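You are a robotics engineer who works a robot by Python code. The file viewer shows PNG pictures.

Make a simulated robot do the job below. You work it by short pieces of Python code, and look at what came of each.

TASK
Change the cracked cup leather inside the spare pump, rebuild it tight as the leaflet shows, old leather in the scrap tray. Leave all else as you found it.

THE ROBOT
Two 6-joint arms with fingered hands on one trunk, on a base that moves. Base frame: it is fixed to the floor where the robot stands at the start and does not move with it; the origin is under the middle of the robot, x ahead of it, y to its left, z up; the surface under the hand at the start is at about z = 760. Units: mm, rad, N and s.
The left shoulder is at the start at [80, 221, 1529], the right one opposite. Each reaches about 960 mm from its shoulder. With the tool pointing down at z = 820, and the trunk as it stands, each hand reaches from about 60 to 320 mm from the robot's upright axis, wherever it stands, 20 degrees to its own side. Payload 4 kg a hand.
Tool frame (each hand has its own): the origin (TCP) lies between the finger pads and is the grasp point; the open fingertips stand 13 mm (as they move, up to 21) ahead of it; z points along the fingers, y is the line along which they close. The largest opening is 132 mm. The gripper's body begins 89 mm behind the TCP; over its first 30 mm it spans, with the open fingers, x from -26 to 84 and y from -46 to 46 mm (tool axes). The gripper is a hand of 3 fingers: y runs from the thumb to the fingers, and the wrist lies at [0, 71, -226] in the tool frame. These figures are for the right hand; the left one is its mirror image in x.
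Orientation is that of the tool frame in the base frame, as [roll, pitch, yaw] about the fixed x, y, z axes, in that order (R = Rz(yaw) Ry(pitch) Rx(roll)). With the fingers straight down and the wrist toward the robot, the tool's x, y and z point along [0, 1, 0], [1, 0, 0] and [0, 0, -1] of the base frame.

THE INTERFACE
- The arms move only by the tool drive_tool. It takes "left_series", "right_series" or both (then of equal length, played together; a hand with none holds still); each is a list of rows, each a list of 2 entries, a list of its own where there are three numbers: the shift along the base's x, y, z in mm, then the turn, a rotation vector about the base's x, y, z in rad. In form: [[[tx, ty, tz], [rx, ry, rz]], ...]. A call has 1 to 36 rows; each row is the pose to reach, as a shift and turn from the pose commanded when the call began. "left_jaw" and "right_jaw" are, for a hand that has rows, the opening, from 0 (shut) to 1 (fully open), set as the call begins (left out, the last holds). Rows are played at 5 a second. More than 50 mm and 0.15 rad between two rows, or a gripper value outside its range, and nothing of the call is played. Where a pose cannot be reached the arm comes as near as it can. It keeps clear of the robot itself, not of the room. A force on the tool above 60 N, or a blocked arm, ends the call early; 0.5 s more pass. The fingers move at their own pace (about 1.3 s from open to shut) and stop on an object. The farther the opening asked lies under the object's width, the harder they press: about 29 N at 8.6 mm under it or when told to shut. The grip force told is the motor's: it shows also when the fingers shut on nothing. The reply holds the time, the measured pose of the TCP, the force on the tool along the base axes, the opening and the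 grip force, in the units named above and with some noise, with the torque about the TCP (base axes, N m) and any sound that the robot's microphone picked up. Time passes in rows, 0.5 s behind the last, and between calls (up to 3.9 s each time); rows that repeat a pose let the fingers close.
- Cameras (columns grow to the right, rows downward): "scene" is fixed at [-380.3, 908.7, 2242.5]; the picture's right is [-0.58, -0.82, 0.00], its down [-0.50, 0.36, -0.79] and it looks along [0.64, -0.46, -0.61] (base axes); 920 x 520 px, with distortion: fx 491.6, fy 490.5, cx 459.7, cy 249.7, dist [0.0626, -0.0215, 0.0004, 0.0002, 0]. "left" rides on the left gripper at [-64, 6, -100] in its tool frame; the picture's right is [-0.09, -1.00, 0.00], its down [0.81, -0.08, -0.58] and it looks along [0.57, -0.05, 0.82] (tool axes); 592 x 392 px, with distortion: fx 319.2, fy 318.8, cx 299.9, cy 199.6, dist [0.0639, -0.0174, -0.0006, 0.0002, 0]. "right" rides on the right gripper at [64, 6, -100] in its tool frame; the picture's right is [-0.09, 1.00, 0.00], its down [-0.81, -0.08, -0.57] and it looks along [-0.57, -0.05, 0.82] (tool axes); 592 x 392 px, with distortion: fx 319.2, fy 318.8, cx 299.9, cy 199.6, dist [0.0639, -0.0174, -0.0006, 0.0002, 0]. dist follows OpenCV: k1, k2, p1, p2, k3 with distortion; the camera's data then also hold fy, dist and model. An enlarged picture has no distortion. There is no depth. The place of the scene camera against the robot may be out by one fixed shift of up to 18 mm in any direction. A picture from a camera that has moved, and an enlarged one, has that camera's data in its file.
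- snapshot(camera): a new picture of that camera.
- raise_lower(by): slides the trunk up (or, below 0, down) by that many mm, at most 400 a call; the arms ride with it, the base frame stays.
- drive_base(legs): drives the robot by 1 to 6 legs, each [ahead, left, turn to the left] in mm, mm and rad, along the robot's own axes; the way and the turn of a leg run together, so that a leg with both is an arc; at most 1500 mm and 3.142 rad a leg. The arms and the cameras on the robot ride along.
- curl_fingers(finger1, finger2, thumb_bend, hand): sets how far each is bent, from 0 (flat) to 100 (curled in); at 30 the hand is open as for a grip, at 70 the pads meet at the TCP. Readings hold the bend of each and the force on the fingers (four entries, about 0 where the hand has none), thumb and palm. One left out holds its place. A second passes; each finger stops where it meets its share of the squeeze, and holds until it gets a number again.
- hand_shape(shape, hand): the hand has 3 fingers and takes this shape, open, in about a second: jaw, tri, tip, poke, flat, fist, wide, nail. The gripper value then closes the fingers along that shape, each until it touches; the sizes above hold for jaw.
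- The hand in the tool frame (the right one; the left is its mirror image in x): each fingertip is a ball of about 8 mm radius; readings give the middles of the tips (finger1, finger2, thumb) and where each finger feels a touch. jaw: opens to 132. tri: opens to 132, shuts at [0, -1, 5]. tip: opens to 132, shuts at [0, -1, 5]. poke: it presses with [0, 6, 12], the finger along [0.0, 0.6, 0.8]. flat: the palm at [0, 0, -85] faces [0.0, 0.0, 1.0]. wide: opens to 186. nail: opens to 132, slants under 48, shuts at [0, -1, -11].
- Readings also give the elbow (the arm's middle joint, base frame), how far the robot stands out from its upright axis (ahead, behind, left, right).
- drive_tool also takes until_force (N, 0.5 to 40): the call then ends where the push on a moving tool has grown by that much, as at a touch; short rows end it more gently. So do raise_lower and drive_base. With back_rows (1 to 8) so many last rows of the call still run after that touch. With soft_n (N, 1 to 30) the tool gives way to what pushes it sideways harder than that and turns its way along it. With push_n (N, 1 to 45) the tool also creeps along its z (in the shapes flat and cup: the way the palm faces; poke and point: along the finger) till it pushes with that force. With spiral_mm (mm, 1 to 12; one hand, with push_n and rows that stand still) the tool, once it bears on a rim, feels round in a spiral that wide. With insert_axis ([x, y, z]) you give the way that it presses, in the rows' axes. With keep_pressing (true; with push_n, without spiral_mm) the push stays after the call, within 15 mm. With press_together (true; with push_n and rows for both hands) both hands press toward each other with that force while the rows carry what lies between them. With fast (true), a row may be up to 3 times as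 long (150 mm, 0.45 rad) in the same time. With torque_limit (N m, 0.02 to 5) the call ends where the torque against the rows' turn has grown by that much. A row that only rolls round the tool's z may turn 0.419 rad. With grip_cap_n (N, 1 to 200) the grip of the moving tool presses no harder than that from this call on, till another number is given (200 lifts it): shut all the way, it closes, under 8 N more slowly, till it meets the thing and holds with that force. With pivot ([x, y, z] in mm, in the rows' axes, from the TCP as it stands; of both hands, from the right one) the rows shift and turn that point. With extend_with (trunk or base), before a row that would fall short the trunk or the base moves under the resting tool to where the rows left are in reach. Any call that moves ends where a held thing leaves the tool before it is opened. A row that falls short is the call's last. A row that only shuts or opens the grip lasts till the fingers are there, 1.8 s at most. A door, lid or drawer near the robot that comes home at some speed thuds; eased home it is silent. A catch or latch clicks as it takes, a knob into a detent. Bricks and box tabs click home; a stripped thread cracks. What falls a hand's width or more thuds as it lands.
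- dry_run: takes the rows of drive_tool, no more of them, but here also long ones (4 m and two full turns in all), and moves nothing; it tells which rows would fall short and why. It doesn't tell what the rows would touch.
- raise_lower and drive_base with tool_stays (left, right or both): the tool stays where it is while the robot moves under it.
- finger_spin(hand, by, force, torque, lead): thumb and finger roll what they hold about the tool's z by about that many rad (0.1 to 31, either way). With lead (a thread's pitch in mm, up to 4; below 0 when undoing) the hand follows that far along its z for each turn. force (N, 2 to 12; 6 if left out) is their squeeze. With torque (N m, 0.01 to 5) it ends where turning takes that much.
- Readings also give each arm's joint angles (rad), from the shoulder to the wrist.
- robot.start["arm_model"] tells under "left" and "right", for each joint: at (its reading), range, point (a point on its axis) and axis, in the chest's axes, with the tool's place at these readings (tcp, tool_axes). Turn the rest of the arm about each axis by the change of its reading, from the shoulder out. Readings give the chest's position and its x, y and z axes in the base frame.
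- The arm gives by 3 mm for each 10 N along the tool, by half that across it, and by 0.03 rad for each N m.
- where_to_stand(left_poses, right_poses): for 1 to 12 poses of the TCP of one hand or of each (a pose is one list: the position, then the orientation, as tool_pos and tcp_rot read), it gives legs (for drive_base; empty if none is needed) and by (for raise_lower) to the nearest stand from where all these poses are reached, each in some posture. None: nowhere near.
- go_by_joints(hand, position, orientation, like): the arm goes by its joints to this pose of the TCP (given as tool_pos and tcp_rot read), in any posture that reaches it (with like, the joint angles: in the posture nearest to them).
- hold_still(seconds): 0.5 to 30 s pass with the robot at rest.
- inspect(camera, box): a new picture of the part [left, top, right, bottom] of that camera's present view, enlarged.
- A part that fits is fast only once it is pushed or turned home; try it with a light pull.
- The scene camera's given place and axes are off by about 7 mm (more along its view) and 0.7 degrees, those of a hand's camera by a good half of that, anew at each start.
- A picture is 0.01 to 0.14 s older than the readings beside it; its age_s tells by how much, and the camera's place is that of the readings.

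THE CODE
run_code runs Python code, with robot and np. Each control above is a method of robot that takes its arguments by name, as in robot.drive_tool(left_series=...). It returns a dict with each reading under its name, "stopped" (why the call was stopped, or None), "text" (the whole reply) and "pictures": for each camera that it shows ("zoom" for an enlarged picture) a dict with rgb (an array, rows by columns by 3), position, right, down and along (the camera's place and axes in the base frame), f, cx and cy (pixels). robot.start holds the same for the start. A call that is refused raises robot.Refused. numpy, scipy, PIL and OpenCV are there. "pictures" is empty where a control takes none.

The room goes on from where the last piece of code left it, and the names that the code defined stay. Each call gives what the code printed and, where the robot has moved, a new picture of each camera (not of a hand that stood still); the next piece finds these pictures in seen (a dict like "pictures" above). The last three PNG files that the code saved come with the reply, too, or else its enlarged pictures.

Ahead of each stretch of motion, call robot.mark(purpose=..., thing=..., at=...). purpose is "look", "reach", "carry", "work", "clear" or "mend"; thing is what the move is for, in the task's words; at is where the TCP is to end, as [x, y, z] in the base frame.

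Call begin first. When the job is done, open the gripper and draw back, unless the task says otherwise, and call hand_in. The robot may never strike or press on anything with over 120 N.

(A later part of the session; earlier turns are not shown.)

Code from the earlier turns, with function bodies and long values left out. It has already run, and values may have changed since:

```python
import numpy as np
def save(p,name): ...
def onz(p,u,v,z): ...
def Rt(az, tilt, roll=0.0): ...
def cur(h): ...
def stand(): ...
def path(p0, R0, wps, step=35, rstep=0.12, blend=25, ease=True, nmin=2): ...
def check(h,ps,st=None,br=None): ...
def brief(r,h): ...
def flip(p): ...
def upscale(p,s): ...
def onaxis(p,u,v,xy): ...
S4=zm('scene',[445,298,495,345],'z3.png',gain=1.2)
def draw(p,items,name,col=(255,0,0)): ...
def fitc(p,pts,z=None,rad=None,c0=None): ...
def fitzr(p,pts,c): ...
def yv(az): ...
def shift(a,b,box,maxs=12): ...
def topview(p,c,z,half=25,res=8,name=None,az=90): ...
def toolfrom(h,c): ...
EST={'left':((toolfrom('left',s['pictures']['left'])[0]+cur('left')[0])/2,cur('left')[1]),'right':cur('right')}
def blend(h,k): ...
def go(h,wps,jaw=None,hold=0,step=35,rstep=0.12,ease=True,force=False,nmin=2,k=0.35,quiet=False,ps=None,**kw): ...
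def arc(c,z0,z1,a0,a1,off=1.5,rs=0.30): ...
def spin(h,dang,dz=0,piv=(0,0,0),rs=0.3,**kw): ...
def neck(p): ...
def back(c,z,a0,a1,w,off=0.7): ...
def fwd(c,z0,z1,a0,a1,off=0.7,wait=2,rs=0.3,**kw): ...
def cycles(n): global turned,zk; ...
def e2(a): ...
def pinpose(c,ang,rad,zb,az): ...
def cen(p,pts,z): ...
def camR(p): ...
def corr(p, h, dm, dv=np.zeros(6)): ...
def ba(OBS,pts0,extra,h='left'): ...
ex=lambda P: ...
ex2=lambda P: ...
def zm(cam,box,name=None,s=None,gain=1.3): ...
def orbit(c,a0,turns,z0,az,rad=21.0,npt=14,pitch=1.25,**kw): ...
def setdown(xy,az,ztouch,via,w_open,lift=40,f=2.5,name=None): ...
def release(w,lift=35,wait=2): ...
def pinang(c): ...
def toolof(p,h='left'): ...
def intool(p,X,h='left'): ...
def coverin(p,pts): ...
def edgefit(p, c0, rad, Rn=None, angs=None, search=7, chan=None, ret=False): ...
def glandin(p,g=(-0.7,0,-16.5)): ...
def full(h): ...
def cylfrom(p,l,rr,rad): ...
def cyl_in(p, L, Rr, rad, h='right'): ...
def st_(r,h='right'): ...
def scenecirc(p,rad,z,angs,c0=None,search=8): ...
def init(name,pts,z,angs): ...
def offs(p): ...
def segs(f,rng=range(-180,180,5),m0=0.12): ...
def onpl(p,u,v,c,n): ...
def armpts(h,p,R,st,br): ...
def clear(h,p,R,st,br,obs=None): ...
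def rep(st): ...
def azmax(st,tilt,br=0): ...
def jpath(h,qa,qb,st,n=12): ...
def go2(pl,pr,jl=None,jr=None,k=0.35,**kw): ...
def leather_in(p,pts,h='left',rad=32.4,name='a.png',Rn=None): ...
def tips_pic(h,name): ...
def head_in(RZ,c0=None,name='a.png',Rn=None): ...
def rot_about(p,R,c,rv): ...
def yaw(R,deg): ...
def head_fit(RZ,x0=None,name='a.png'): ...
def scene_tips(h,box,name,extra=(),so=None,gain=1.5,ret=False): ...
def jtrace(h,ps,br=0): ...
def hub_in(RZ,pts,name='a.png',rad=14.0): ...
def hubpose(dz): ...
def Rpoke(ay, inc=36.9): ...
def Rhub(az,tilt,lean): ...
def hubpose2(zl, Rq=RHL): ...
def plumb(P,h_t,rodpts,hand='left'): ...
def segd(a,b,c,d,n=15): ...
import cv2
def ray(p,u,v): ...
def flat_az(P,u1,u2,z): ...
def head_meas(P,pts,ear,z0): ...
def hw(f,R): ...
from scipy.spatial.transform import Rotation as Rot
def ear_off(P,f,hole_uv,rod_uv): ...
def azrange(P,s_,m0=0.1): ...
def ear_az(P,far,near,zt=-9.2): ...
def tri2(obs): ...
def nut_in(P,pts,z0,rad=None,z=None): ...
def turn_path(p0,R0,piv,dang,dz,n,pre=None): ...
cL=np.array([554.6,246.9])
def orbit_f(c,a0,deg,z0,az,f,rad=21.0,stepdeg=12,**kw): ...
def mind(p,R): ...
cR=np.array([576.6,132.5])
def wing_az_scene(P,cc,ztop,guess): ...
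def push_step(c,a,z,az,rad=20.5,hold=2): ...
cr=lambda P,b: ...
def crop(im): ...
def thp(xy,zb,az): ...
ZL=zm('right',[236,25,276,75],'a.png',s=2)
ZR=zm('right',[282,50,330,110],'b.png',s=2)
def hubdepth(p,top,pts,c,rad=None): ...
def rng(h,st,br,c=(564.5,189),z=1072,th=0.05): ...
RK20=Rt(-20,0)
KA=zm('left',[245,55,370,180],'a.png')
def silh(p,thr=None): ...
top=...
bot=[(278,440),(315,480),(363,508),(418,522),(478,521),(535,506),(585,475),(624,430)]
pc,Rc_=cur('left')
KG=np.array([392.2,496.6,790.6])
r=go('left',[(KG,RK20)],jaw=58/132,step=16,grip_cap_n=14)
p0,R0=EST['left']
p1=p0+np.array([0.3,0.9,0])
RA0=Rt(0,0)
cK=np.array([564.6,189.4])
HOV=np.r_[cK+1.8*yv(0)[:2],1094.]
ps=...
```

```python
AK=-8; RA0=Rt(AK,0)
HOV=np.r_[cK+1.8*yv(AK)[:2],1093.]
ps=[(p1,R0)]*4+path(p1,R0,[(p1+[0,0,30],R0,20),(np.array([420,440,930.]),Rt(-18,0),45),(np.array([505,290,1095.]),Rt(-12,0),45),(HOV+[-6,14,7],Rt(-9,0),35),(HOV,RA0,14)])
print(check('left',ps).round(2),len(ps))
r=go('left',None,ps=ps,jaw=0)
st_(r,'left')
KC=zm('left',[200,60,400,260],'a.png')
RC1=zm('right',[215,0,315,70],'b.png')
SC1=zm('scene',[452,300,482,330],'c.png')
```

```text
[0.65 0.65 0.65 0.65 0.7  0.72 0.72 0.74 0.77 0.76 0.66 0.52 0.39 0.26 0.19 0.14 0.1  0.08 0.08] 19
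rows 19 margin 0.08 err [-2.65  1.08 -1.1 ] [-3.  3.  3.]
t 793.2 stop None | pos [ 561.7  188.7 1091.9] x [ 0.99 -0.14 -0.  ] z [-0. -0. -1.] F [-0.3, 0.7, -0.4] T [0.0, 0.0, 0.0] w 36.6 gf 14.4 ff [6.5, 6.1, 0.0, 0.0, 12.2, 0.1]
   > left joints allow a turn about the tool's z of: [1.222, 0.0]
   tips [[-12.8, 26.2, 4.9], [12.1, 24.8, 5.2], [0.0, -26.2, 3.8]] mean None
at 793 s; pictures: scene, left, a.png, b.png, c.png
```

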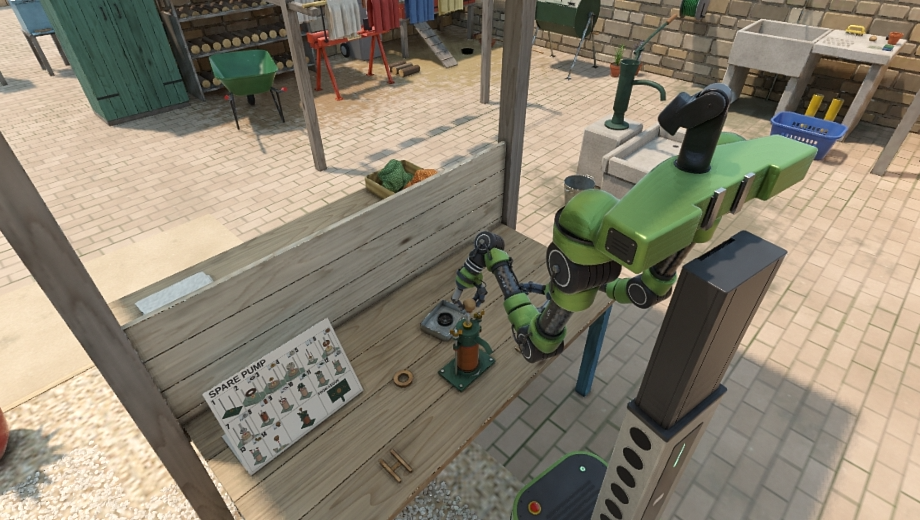

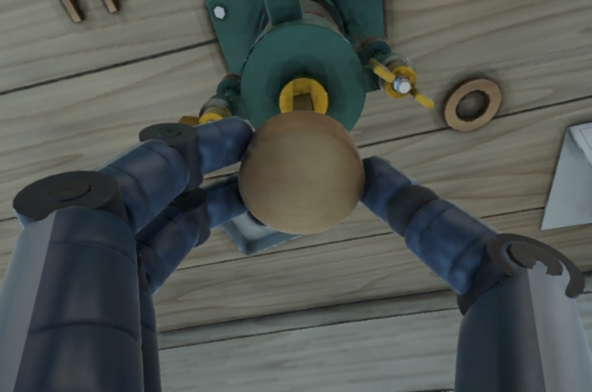

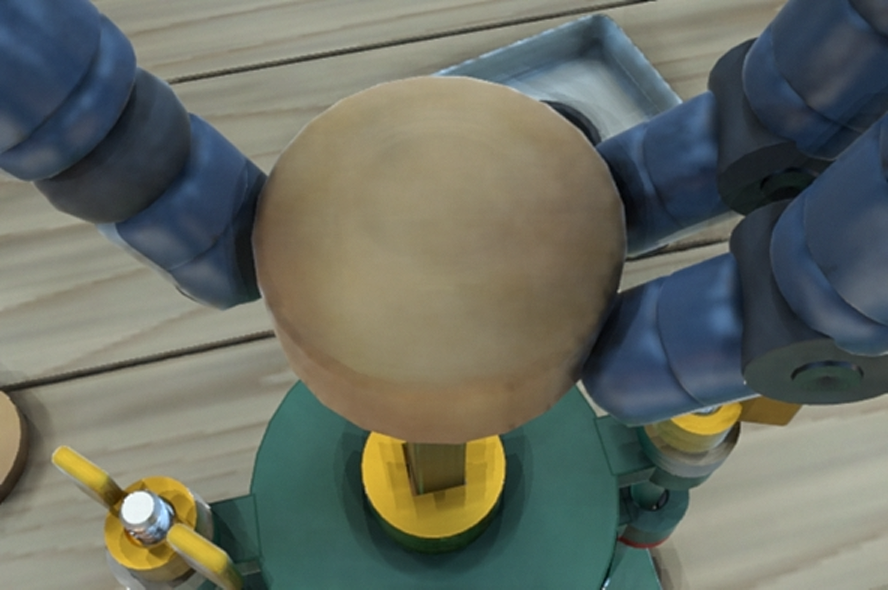

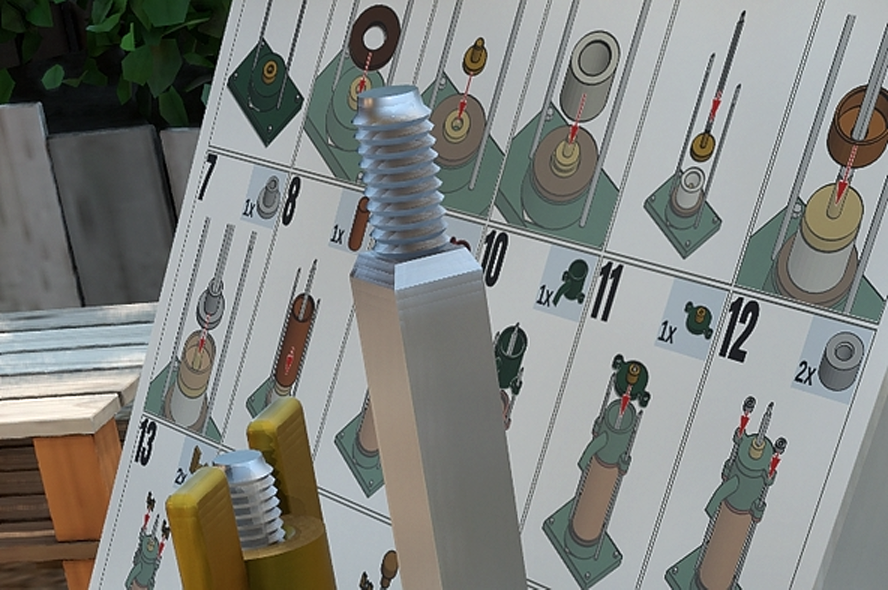

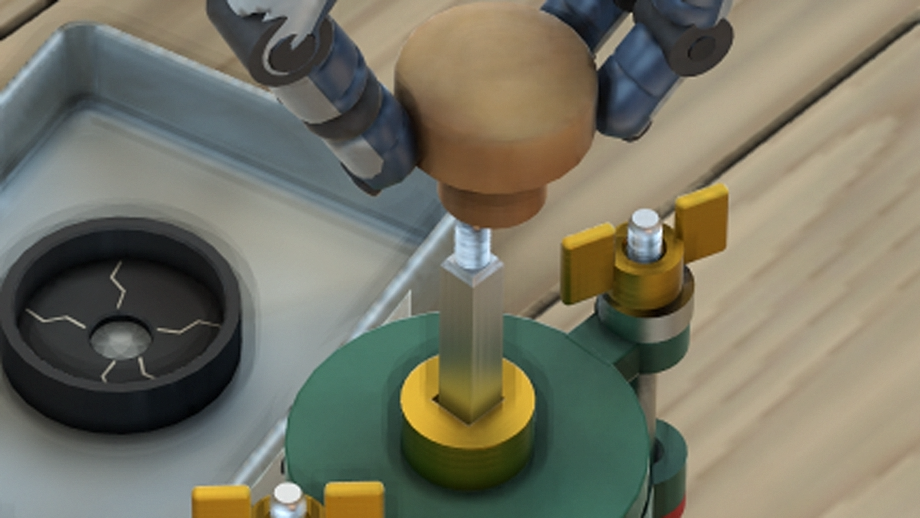

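```python
kt=[(252,230),(266,177),(297,131),(340,97),(386,80),(437,76),(490,81),(541,101),(585,135),(611,178),(625,228)]
kb=[(290,365),(320,402),(361,428),(410,442),(465,443),(517,428),(558,401)]
xk,e=fitc(KC,kt,rad=22.45,c0=1092); xb,e2_=fitc(KC,kb,rad=22.45,c0=1078); print(xk,e,xb,e2_,intool(KC,xk),intool(KC,xb))
gl=[(362,465),(372,497),(398,525),(433,537),(470,527),(497,498),(506,465),(500,437),(369,433)]
xg,e=fitc(KC,gl,z=994); print('gland',xg,e)
print('left rod top',onz(KC,139,507,1006.5),cL, 'tool',toolof(KC)[0])
print('scene: neck',onz(SC1,493,190,1062),'rod',onz(SC1,472,262,1037))
def lat(p,u,v,X):
    o,d=ray(p,u,v); n=np.cross(d,[0,0,1.]); n/=np.linalg.norm(n); return n[:2],float(n@(o-np.array(X)))
print(lat(SC1,493,195,np.r_[cK,1060]),lat(SC1,472.5,240,np.r_[cK,1045]))
print(lat(RC1,386,92,np.r_[cK,1051]),lat(RC1,246-5,457,np.r_[cL,1006.5]))
```

```text
[ 561.74  188.97 1094.28] 0.26 [ 560.67  188.93 1079.58] 0.07 [ 1.12  1.3  -1.82] [ 0.05  1.45 12.88]
gland [564.91 190.13  15.08] 0.33
left rod top [ 554.53  247.06 1006.5 ] [554.6 246.9] tool [ 560.81  190.4  1092.45]
scene: neck [ 567.38  196.31 1062.  ] rod [ 572.15  198.17 1037.  ]
(array([-0.6, -0.8]), -7.170818539893105) (array([-0.6, -0.8]), -11.504213008487199)
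(array([ 0.96, -0.27]), 2.814473934560936) (array([ 0.98, -0.2 ]), 4.067762851720549)
at 793 s; pictures: none, as the robot has not moved
```

```python
EST['left']=(np.array([561.3,189.3,1092.2]),EST['left'][1])
p0,R0=EST['left']
r=go('left',[(p0+[4.5,2.1,-6.8],R0)],step=5,k=0)
RC2=zm('right',[235,0,295,45],'b.png')
SC2=zm('scene',[458,303,478,323],'c.png')
KD=zm('left',[200,60,400,260],'a.png')
```

```text
rows 3 margin 0.09 err [ 0.8  1.  -1.5] [-2.  2.  2.]
t 794.1 stop None | pos [ 566.6  192.4 1083.9] x [ 0.99 -0.14 -0.  ] z [-0. -0. -1.] F [0.5, 0.5, 0.2] T [0.02, -0.01, -0.01] w 36.6 gf 13.6 ff [6.4, 6.2, 0.0, 0.0, 12.2, 0.0]
   > left joints allow a turn about the tool's z of: [1.222, -0.175]
at 794 s; pictures: scene, left, b.png, c.png, a.png
```

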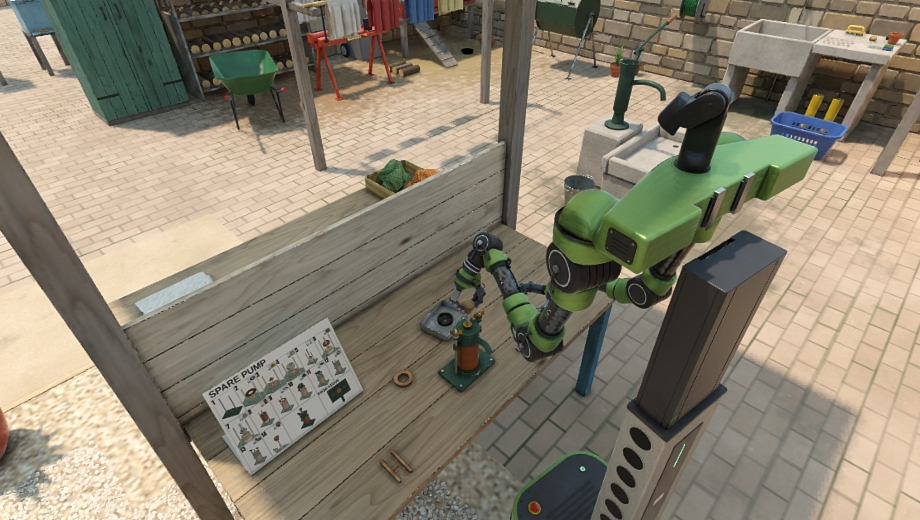

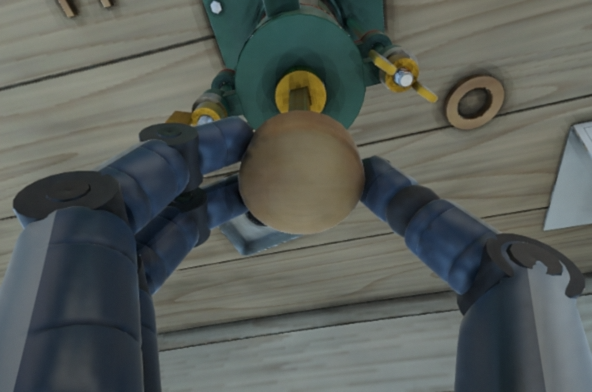

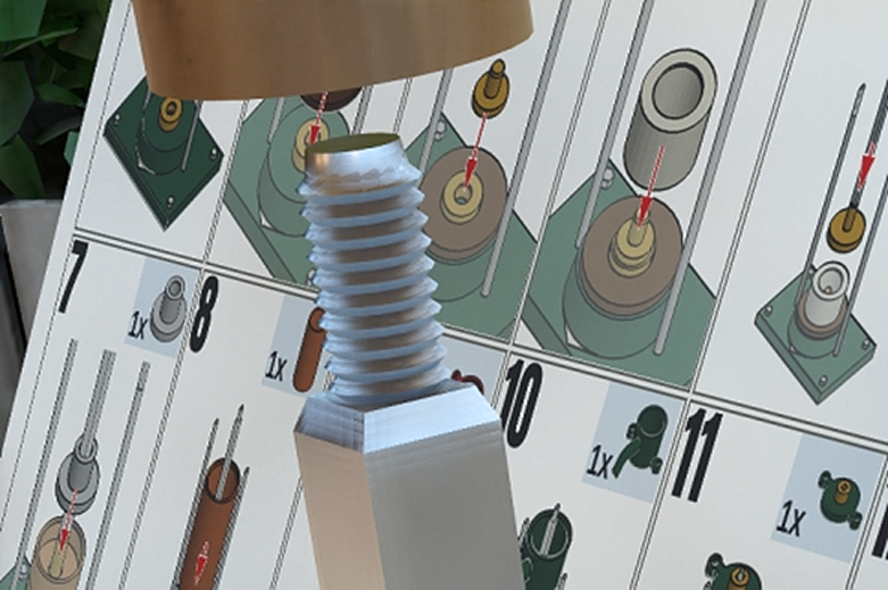

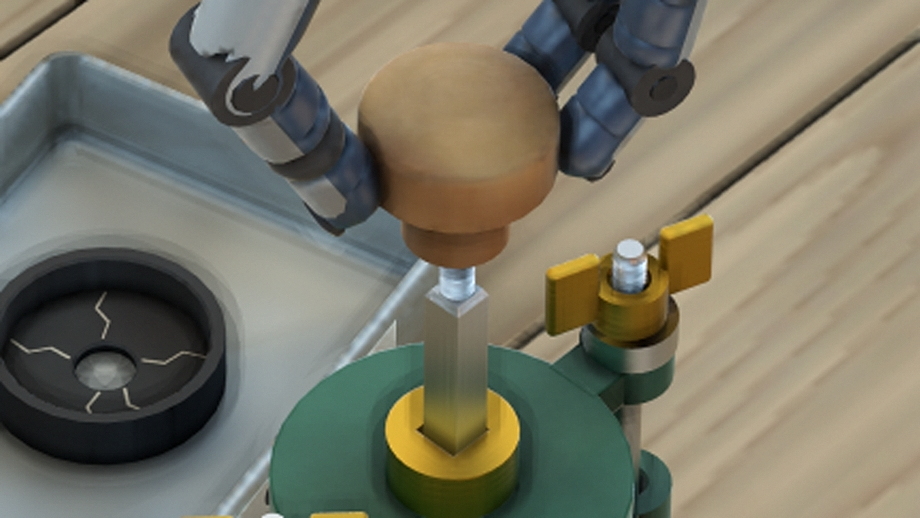

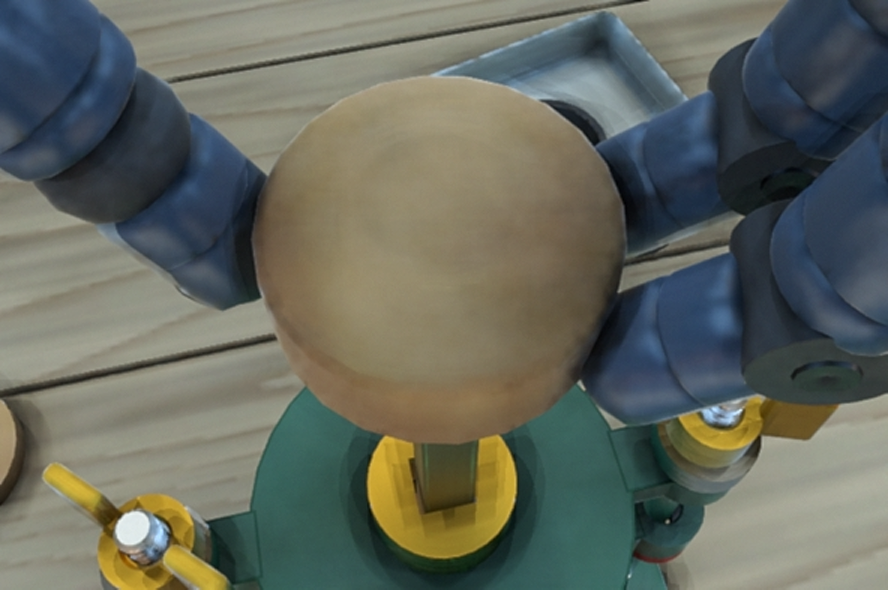

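```python
def zat(p,u,v,c):
    o,d=ray(p,u,v); t=(np.array(c)-o[:2])@d[:2]/(d[:2]@d[:2]); return (o+t*d).round(2)
cK=np.array([565.0,190.0])
print('tip',zat(RC2,354,144,cK),'shoulder',zat(RC2,393,398,cK),'neck bottom',zat(RC2,340.5,60,cK),RC2['f'])
print('L tie top',zat(ZL,344,466,cL),'R tie top',zat(ZR,529,423,cR))
print('scene orig neck bottom front',onz(S4,436,212,1037), 'now',onz(SC2,455.5,268,1054))
o,d=ray(S4,436,212); 
cs=onz(SC1,472,262,1037)[:2]; dh=d[:2]/np.linalg.norm(d[:2])
print(zat(S4,436,212,cs-12*dh),zat(SC2,455.5,268,cs-12*dh),zat(SC2,457,296,cs))
```

```text
tip [ 567.77  189.23 1052.61] shoulder [ 567.85  189.21 1038.31] neck bottom [ 567.71  189.25 1057.14] 4352.700000000001
L tie top [ 557.78  246.25 1008.79] R tie top [ 578.38  131.81 1009.02]
scene orig neck bottom front [ 564.27  203.66 1037.  ] now [ 564.89  204.01 1054.  ]
[ 562.35  205.1  1039.46] [ 562.73  205.62 1056.71] [ 572.1   198.11 1035.94]
at 794 s; pictures: none, as the robot has not moved
```

```python
p0,R0=EST['left']; p0=p0+np.array([0,0,-0.4]); EST['left']=(p0,R0)
ps=[(p0+np.array([0.0,-0.3,-d]),R0) for d in (2.5,5,7.5,10,12,13.5,15,16.5)]
r=go('left',None,ps=ps,until_force=2.5)
RC3=zm('right',[235,0,295,45],'b.png')
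SC3=zm('scene',[458,303,478,323],'c.png')
st_(r,'left')
```

```text
rows 8 margin 0.11 err [ 1.5 -1.3  3.6] [-2.  2.  2.]
t 796.3 stop stopped in row 8 (left hand): the force on the tool changed by as much as was asked; the commanded pose now lies on the row's line, as far along as the tool got | pos [ 567.3  189.8 1072.1] x [ 0.99 -0.14 -0.  ] z [-0. -0. -1.] F [0.2, 1.3, -1.0] T [0.02, 0.01, 0.03] w 36.7 gf 13.9 ff [6.7, 5.9, 0.1, 0.0, 12.7, 0.1]
   > left joints allow a turn about the tool's z of: [1.222, -0.175]
   > stopped in row 8 (left hand): the force on the tool changed by as much as was asked; the commanded pose now lies on the row's line, as far along as the tool got
   tips [[-12.8, 26.2, 4.9], [12.1, 24.8, 5.2], [0.0, -26.2, 3.8]] mean None
at 796 s; pictures: scene, left, b.png, c.png
```

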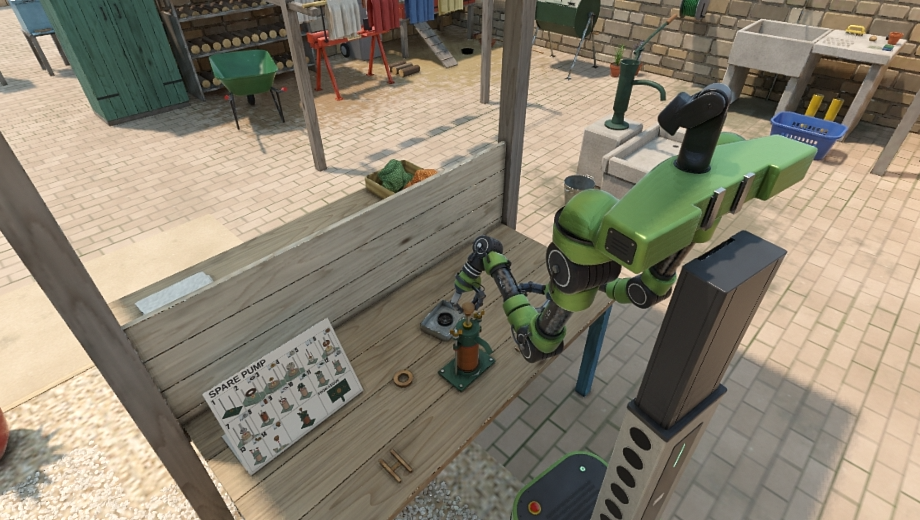

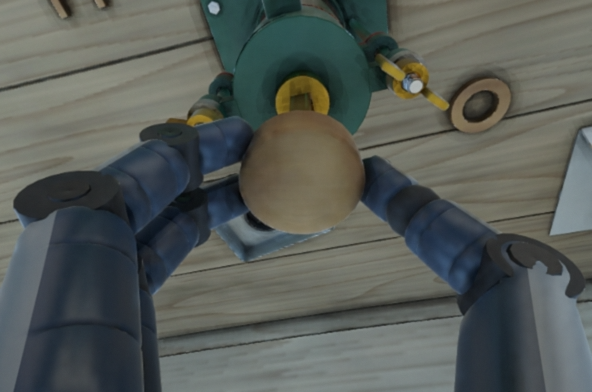

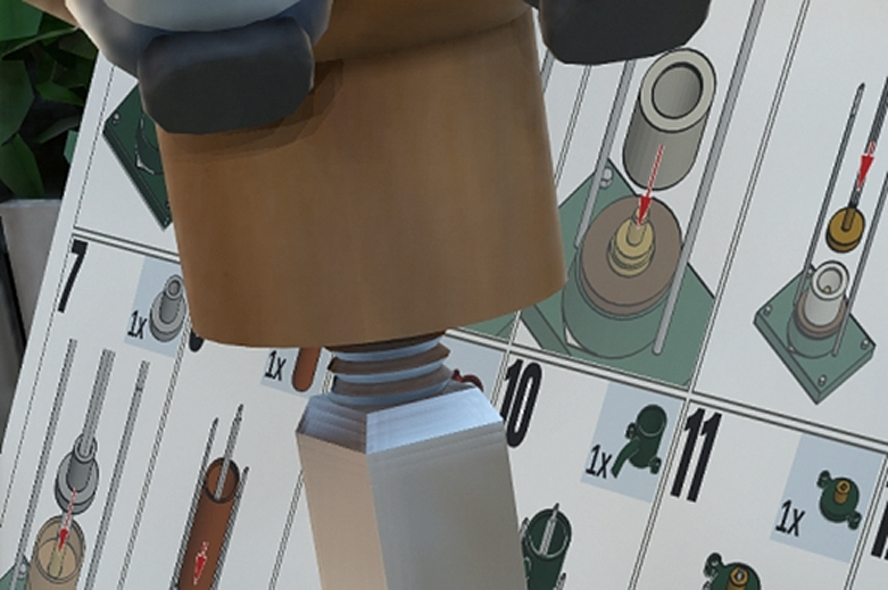

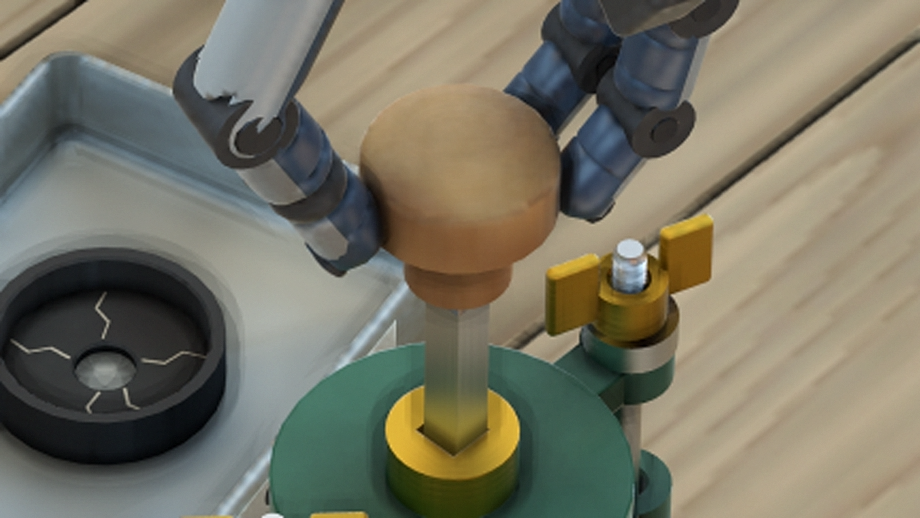

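```python
EST['left']=(np.array([566.3,190.5,1072.0]),Rt(-8,0))
robot.mark(purpose='work',thing='knob',at=[565,190,1067])
p0,R0=EST['left']
ps=[(p0,R0)]+turn_path(p0,R0,(0.3,1.2,0),-74,-0.26,6)
r=go('left',None,ps=ps,push_n=3)
RC4=zm('right',[235,0,295,45],'b.png')
SC4=zm('scene',[458,303,478,323],'c.png')
st_(r,'left')
```

```text
rows 7 margin 0.09 err [ 0.72  0.67 -0.34] [-3. -4. -1.]
t 798.3 stop None | pos [ 568.3  190.4 1071.4] x [ 0.14 -0.99  0.  ] z [ 0. -0. -1.] F [-1.7, -0.7, 4.0] T [0.0, 0.12, 0.07] w 36.3 gf 13.7 ff [8.2, 7.3, 0.0, 0.0, 12.2, 0.0]
   > left joints allow a turn about the tool's z of: [0.0, -1.396]
   tips [[-12.8, 26.2, 4.9], [12.1, 24.8, 5.2], [0.0, -26.2, 3.8]] mean None
at 798 s; pictures: scene, left, b.png, c.png
```

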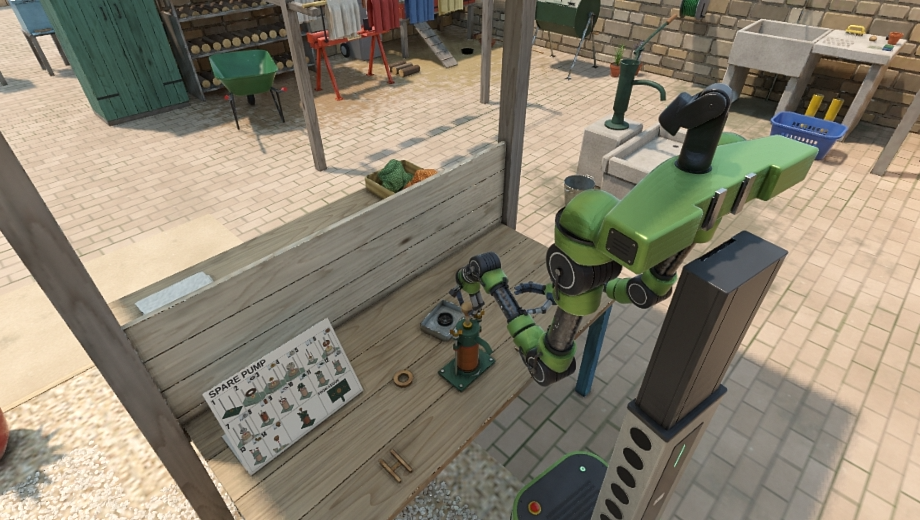

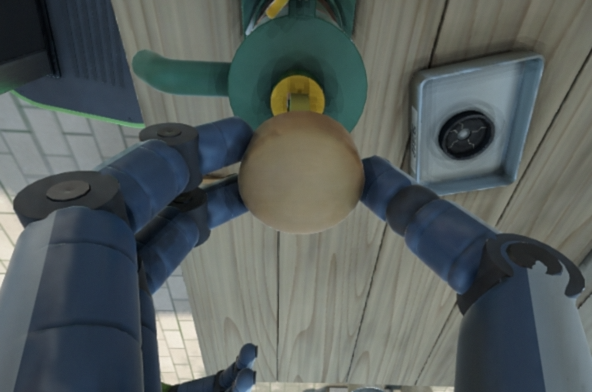

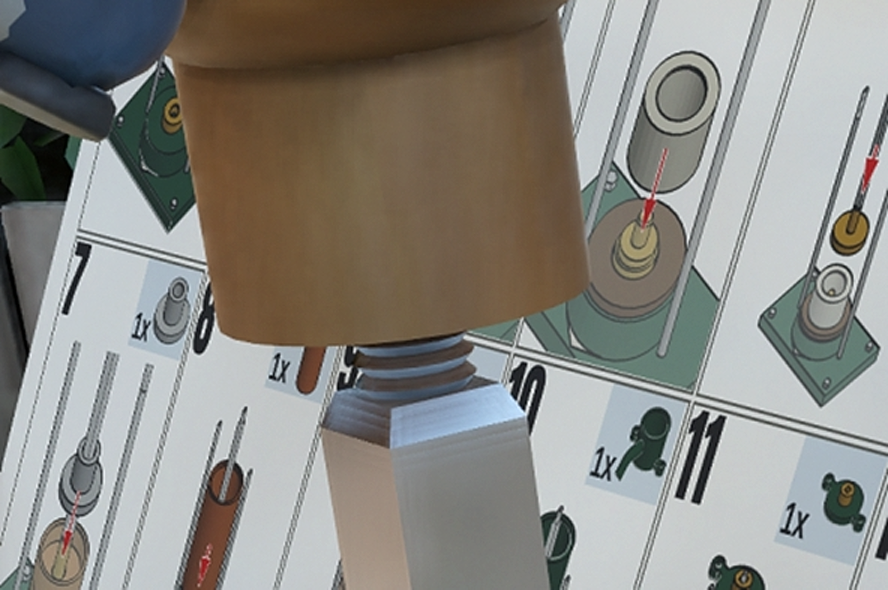

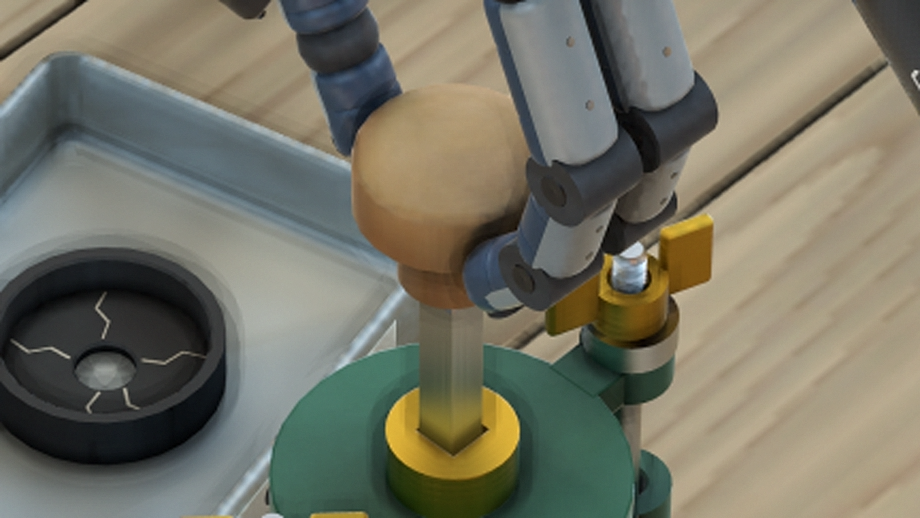

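```python
cK=np.array([565.8,189.6]); KT=74.0; zK=1071.3; OFF=-1.0
EST['left']=(np.array([568.0,190.3,1071.2]),Rt(-82,0))
def gap(p):
    im=cv2.GaussianBlur(p['rgb'].astype(np.float32),(0,0),1.2)
    s,q=shift(RC3,p,(300,385,510,470),maxs=45)
    x=int(round(275+s[0])); col=im[250:440,x-22:x+22].mean(1); d=(col[:,0]-col[:,2])/col.sum(1)
    hi=np.median(d[:20]); i=np.argmax(d<hi*0.55); y=250+i-1+(d[i-1]-hi*.55)/(d[i-1]-d[i])
    return round((y-s[1])/17.6,2),s.round(1),q
print(gap(RC3),gap(RC4)); G_0=gap(RC3)[0]
def kstroke(a0=-1,a1=-83,w=54,**kw):
    global KT,zK
    aprev=np.degrees(np.arctan2(EST['left'][1][1,0],EST['left'][1][0,0]))
    r=back(cK,zK,aprev,a0,w,off=OFF); f0=r['left_finger forces']; w0=r['left_grip_width']
    z1=zK-1.25*(a0-a1)/360
    r=fwd(cK,zK,z1,a0,a1,off=OFF,**kw)
    R=cur('left')[1]; a=np.degrees(np.arctan2(R[1,0],R[0,0])); KT+=a0-a; zK-=1.25*(a0-a)/360
    p=zm('right',[235,0,295,45]); g=gap(p)
    print(r['t'],'turned',round(KT),'exp',round(KT/360*1.25,2),'meas',round(g[0]-G_0,2),g[1],'w0',w0,max(f0),'pos',cur('left')[0],'F',r['left_contact_force'],'T',r['left_torque'],'ff',r['left_finger forces'][:2],r['left_finger forces'][4],(r['stopped'] or '')[:60],[l for l in r['text'].split('\n') if 'heard' in l])
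    return r,p
for i in range(3): r,p=kstroke()
save(p,'b.png')
```

```text
(np.float64(19.66), array([-0., -0.]), 1.0) (np.float64(19.83), array([19.5, -4.1]), 0.837)
803.4 turned 156 exp 0.54 meas 0.48 [0.4 0. ] w0 53.8 0.1 pos [ 567.2  189.5 1070.3] F [-0.2, -0.9, 0.9] T [-0.01, 0.12, 0.05] ff [6.9, 7.0] 12.9  []
809.1 turned 238 exp 0.83 meas 0.67 [ 3.4 -0.5] w0 53.5 0.1 pos [ 567.5  189.  1070.7] F [-0.1, 0.7, 0.3] T [0.01, 0.03, 0.04] ff [6.7, 5.9] 11.3  []
814.9 turned 320 exp 1.11 meas 0.93 [ 4.2 -3.7] w0 53.6 0.1 pos [ 567.4  189.5 1069.6] F [-1.6, -1.0, 0.5] T [-0.02, 0.11, 0.03] ff [6.6, 6.7] 11.6  []
at 815 s; pictures: scene, b.png
```

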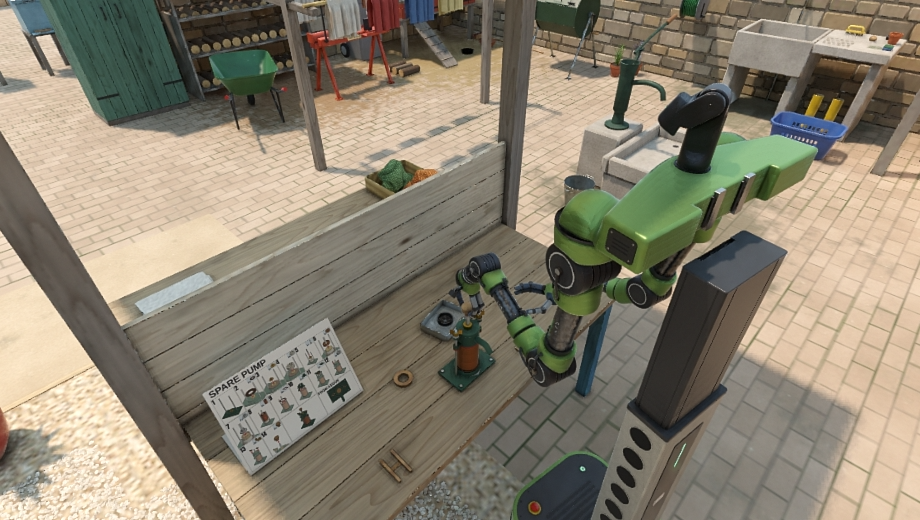

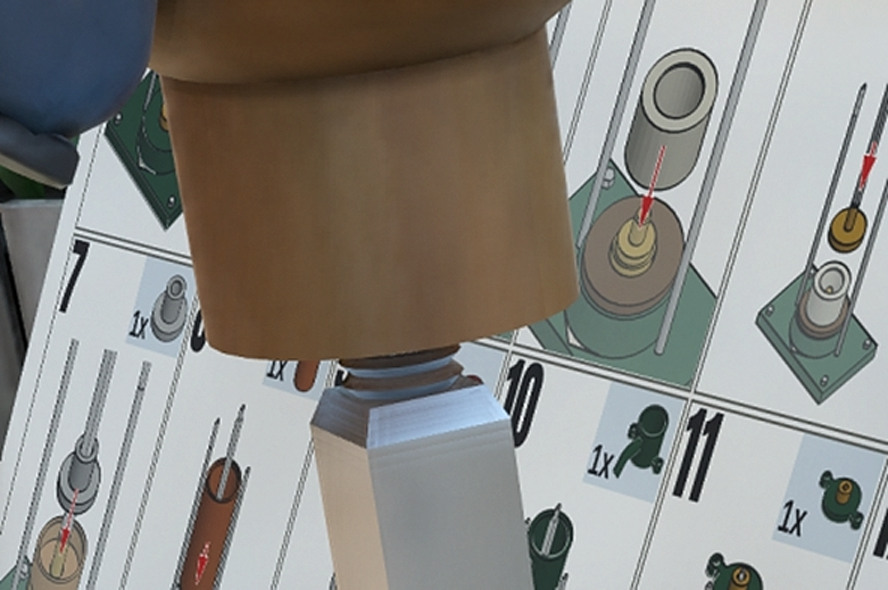

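```python
def kq(a0=-1,a1=-83,w=54,**kw):
    global KT,zK
    aprev=np.degrees(np.arctan2(EST['left'][1][1,0],EST['left'][1][0,0]))
    r=back(cK,zK,aprev,a0,w,off=OFF); f0=r['left_finger forces']
    z1=zK-1.15*(a0-a1)/360
    r=fwd(cK,zK,z1,a0,a1,off=OFF,**kw)
    R=cur('left')[1]; a=np.degrees(np.arctan2(R[1,0],R[0,0])); KT+=a0-a; zK-=1.15*(a0-a)/360
    print(r['t'],'turned',round(KT),max(f0),'pos',cur('left')[0],'F',r['left_contact_force'],'T',r['left_torque'],'ff',r['left_finger forces'][:2],r['left_finger forces'][4],(r['stopped'] or '')[:90],[l for l in r['text'].split('\n') if 'heard' in l])
    return r
for i in range(11):
    r=kq()
    if r['stopped'] or abs(r['left_torque'][2])>0.15 or np.linalg.norm(r['left_contact_force'])>8: break
p=zm('right',[235,0,295,45],'b.png'); g=gap(p); print(g[0]-G_0,g,KT/360*1.25)
```

```text
821.0 turned 402 0.0 pos [ 565.7  188.9 1069.4] F [1.2, -0.5, 0.1] T [0.0, 0.03, 0.03] ff [6.5, 6.1] 13.0  []
827.4 turned 484 0.1 pos [ 567.6  188.9 1069.8] F [-1.5, 2.4, -0.3] T [0.04, 0.09, 0.01] ff [7.7, 7.3] 12.0  []
833.0 turned 566 0.1 pos [ 568.   189.4 1070.4] F [-0.3, 2.3, 0.1] T [0.01, 0.03, 0.07] ff [7.5, 6.3] 12.4  []
839.4 turned 648 0.1 pos [ 567.   189.5 1070.2] F [2.4, 2.3, 0.2] T [-0.01, -0.01, 0.01] ff [6.4, 5.6] 13.3  []
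845.2 turned 730 0.1 pos [ 565.9  191.3 1069.5] F [-0.2, 3.2, -0.2] T [-0.01, 0.07, 0.03] ff [7.6, 6.1] 12.2  []
850.2 turned 812 0.1 pos [ 565.4  189.4 1067.4] F [-0.8, 1.8, 0.4] T [-0.01, 0.09, 0.05] ff [7.2, 6.1] 11.7  []
856.1 turned 894 0.1 pos [ 566.8  189.4 1068.1] F [1.0, 0.8, -0.8] T [0.0, 0.04, 0.01] ff [6.1, 6.8] 12.8  []
861.9 turned 977 0.1 pos [ 565.7  189.7 1069.2] F [-1.3, 3.2, 1.0] T [0.02, 0.02, 0.02] ff [7.0, 7.4] 12.6  []
868.5 turned 1059 0.1 pos [ 566.7  188.8 1069.1] F [-2.3, -1.8, 0.3] T [0.0, 0.09, 0.06] ff [7.0, 7.5] 11.6  []
874.3 turned 1141 0.1 pos [ 567.5  190.3 1066.8] F [-2.0, -0.4, 1.4] T [-0.04, 0.09, 0.05] ff [7.9, 7.9] 13.7  []
879.0 turned 1223 0.1 pos [ 567.5  188.4 1067.6] F [-1.7, -1.6, -0.6] T [-0.01, 0.06, 0.02] ff [7.2, 7.1] 12.1  []
1.9899999999999984 (np.float64(21.65), array([ 6.8, 34.5]), 0.399) 4.2454974085381245
at 879 s; pictures: scene, b.png
```

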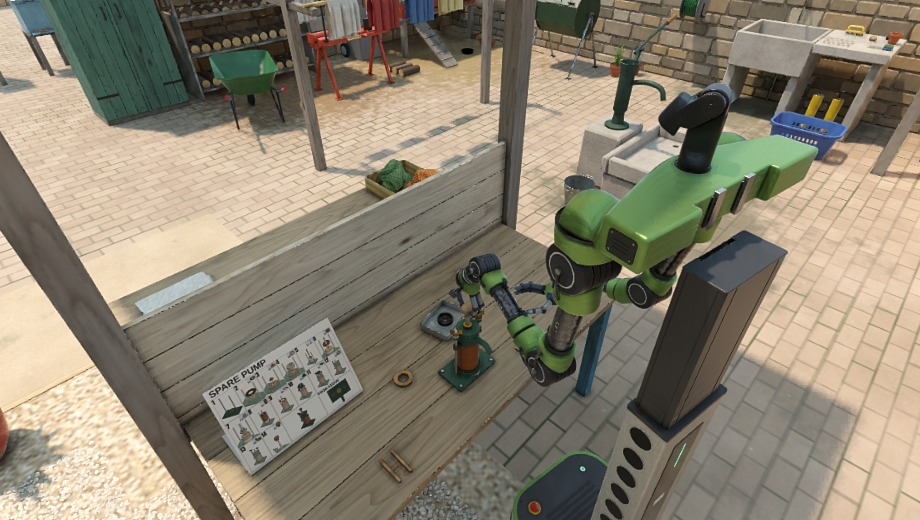

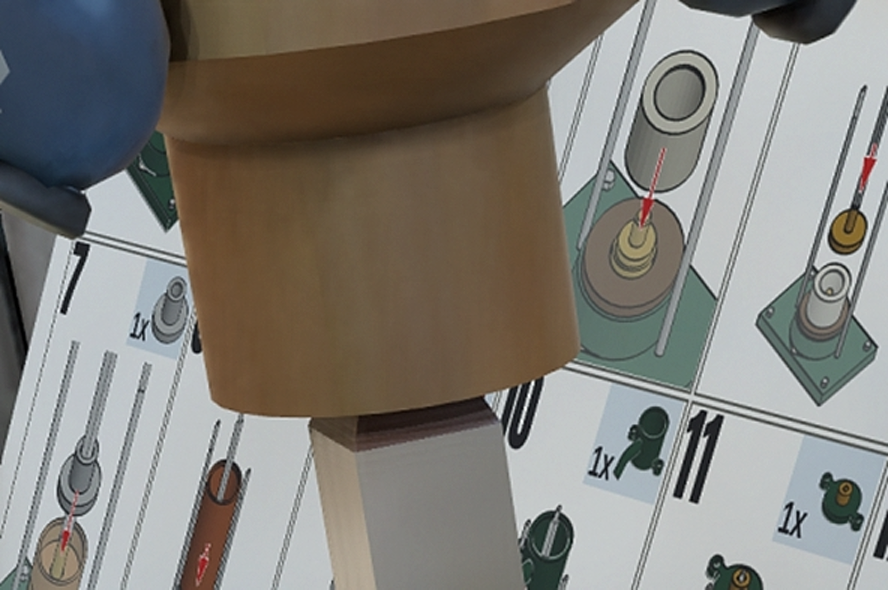

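```python
for i in range(5):
    r=kq(torque_limit=0.16)
    if r['stopped'] or abs(r['left_torque'][2])>0.15 or np.linalg.norm(r['left_contact_force'])>8: break
print(cur('left')[1][:,0])
p=zm('right',[235,0,295,45],'b.png'); RC5=p
```

```text
884.9 turned 1305 0.1 pos [ 567.3  189.2 1066.8] F [0.8, 0.7, 1.3] T [0.02, 0.03, 0.08] ff [6.5, 6.6] 12.7  []
890.1 turned 1387 0.1 pos [ 567.6  188.4 1067.4] F [-0.2, -2.1, -0.3] T [-0.01, 0.0, 0.05] ff [6.7, 6.9] 11.8  []
896.6 turned 1469 0.1 pos [ 568.   190.1 1066.6] F [0.9, -1.8, 0.9] T [-0.08, 0.02, 0.06] ff [6.0, 7.6] 13.3  []
902.0 turned 1514 0.1 pos [ 565.6  190.9 1067. ] F [-1.0, 2.6, 2.2] T [-0.03, 0.04, -0.13] ff [8.7, 7.6] 14.6 stopped in row 7 (left hand): the torque grew by the amount asked; the commanded pose is n []
[ 0.69 -0.72 -0.  ]
at 902 s; pictures: scene, left, b.png
```

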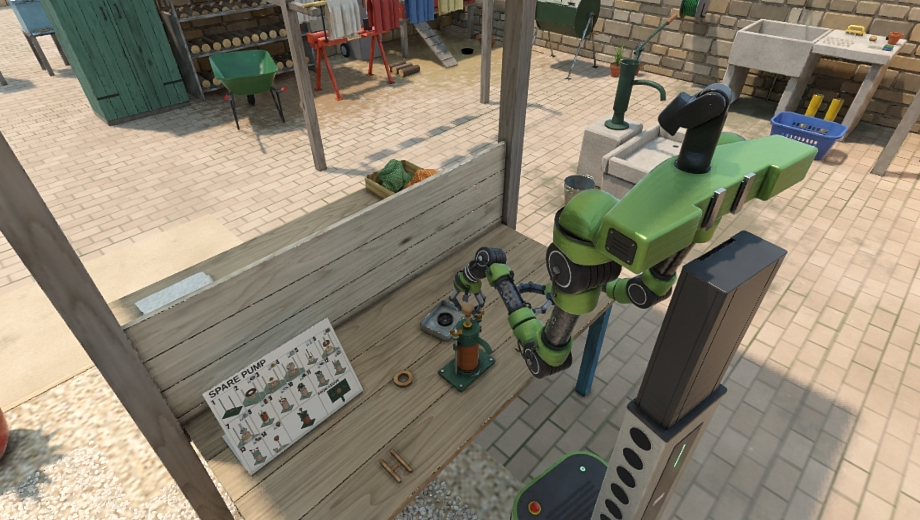

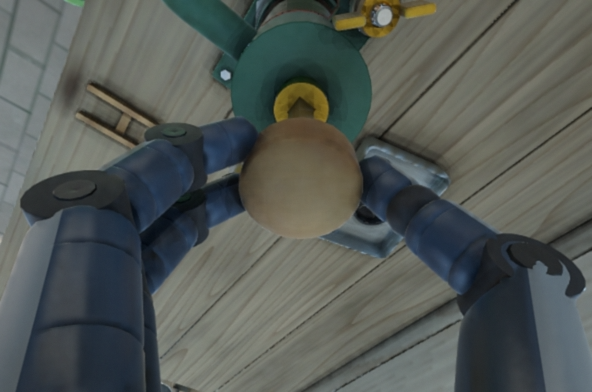

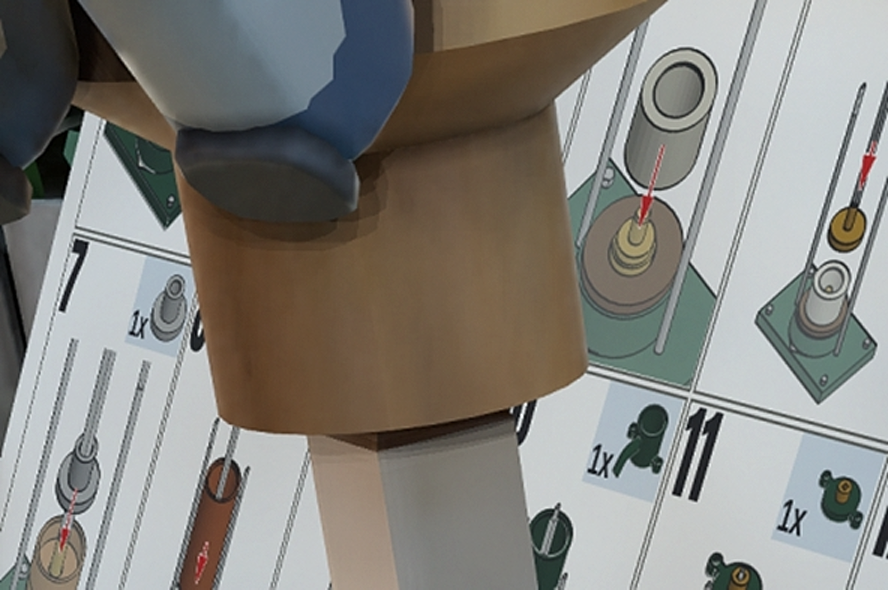

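```python
p0,R0=EST['left']; a0=np.degrees(np.arctan2(R0[1,0],R0[0,0])); print(a0,p0)
p0=np.array([566.0,190.3,1066.6]); EST['left']=(p0,R0)
ps=[(p0,R0)]+turn_path(p0,R0,(0,1.0,0),-16,0,7)
r=go('left',None,ps=ps,jaw=0,grip_cap_n=26,hold=1,torque_limit=0.45)
R=cur('left')[1]; print(np.degrees(np.arctan2(R[1,0],R[0,0]))); st_(r,'left')
RC6=zm('right',[235,0,295,45],'b.png')
```

```text
-46.409581405596676 [ 565.6  190.9 1067. ]
rows 9 margin 0.46 err [0.34 3.23 1.1 ] [ 1.  0. 21.]
t 904.1 stop None | pos [ 566.5  193.3 1067.7] x [ 0.48 -0.88 -0.  ] z [-0.01 -0.   -1.  ] F [2.3, 3.5, 1.3] T [0.0, 0.04, 0.42] w 35.4 gf 25.8 ff [10.8, 14.8, 0.1, 0.1, 27.3, 0.0]
   > left joints allow a turn about the tool's z of: [0.349, -1.047]
-61.19189251997192
   tips [[-12.4, 24.6, 4.7], [12.3, 26.1, 5.5], [-0.3, -26.0, 3.0]] mean None
at 904 s; pictures: scene, left, b.png
```

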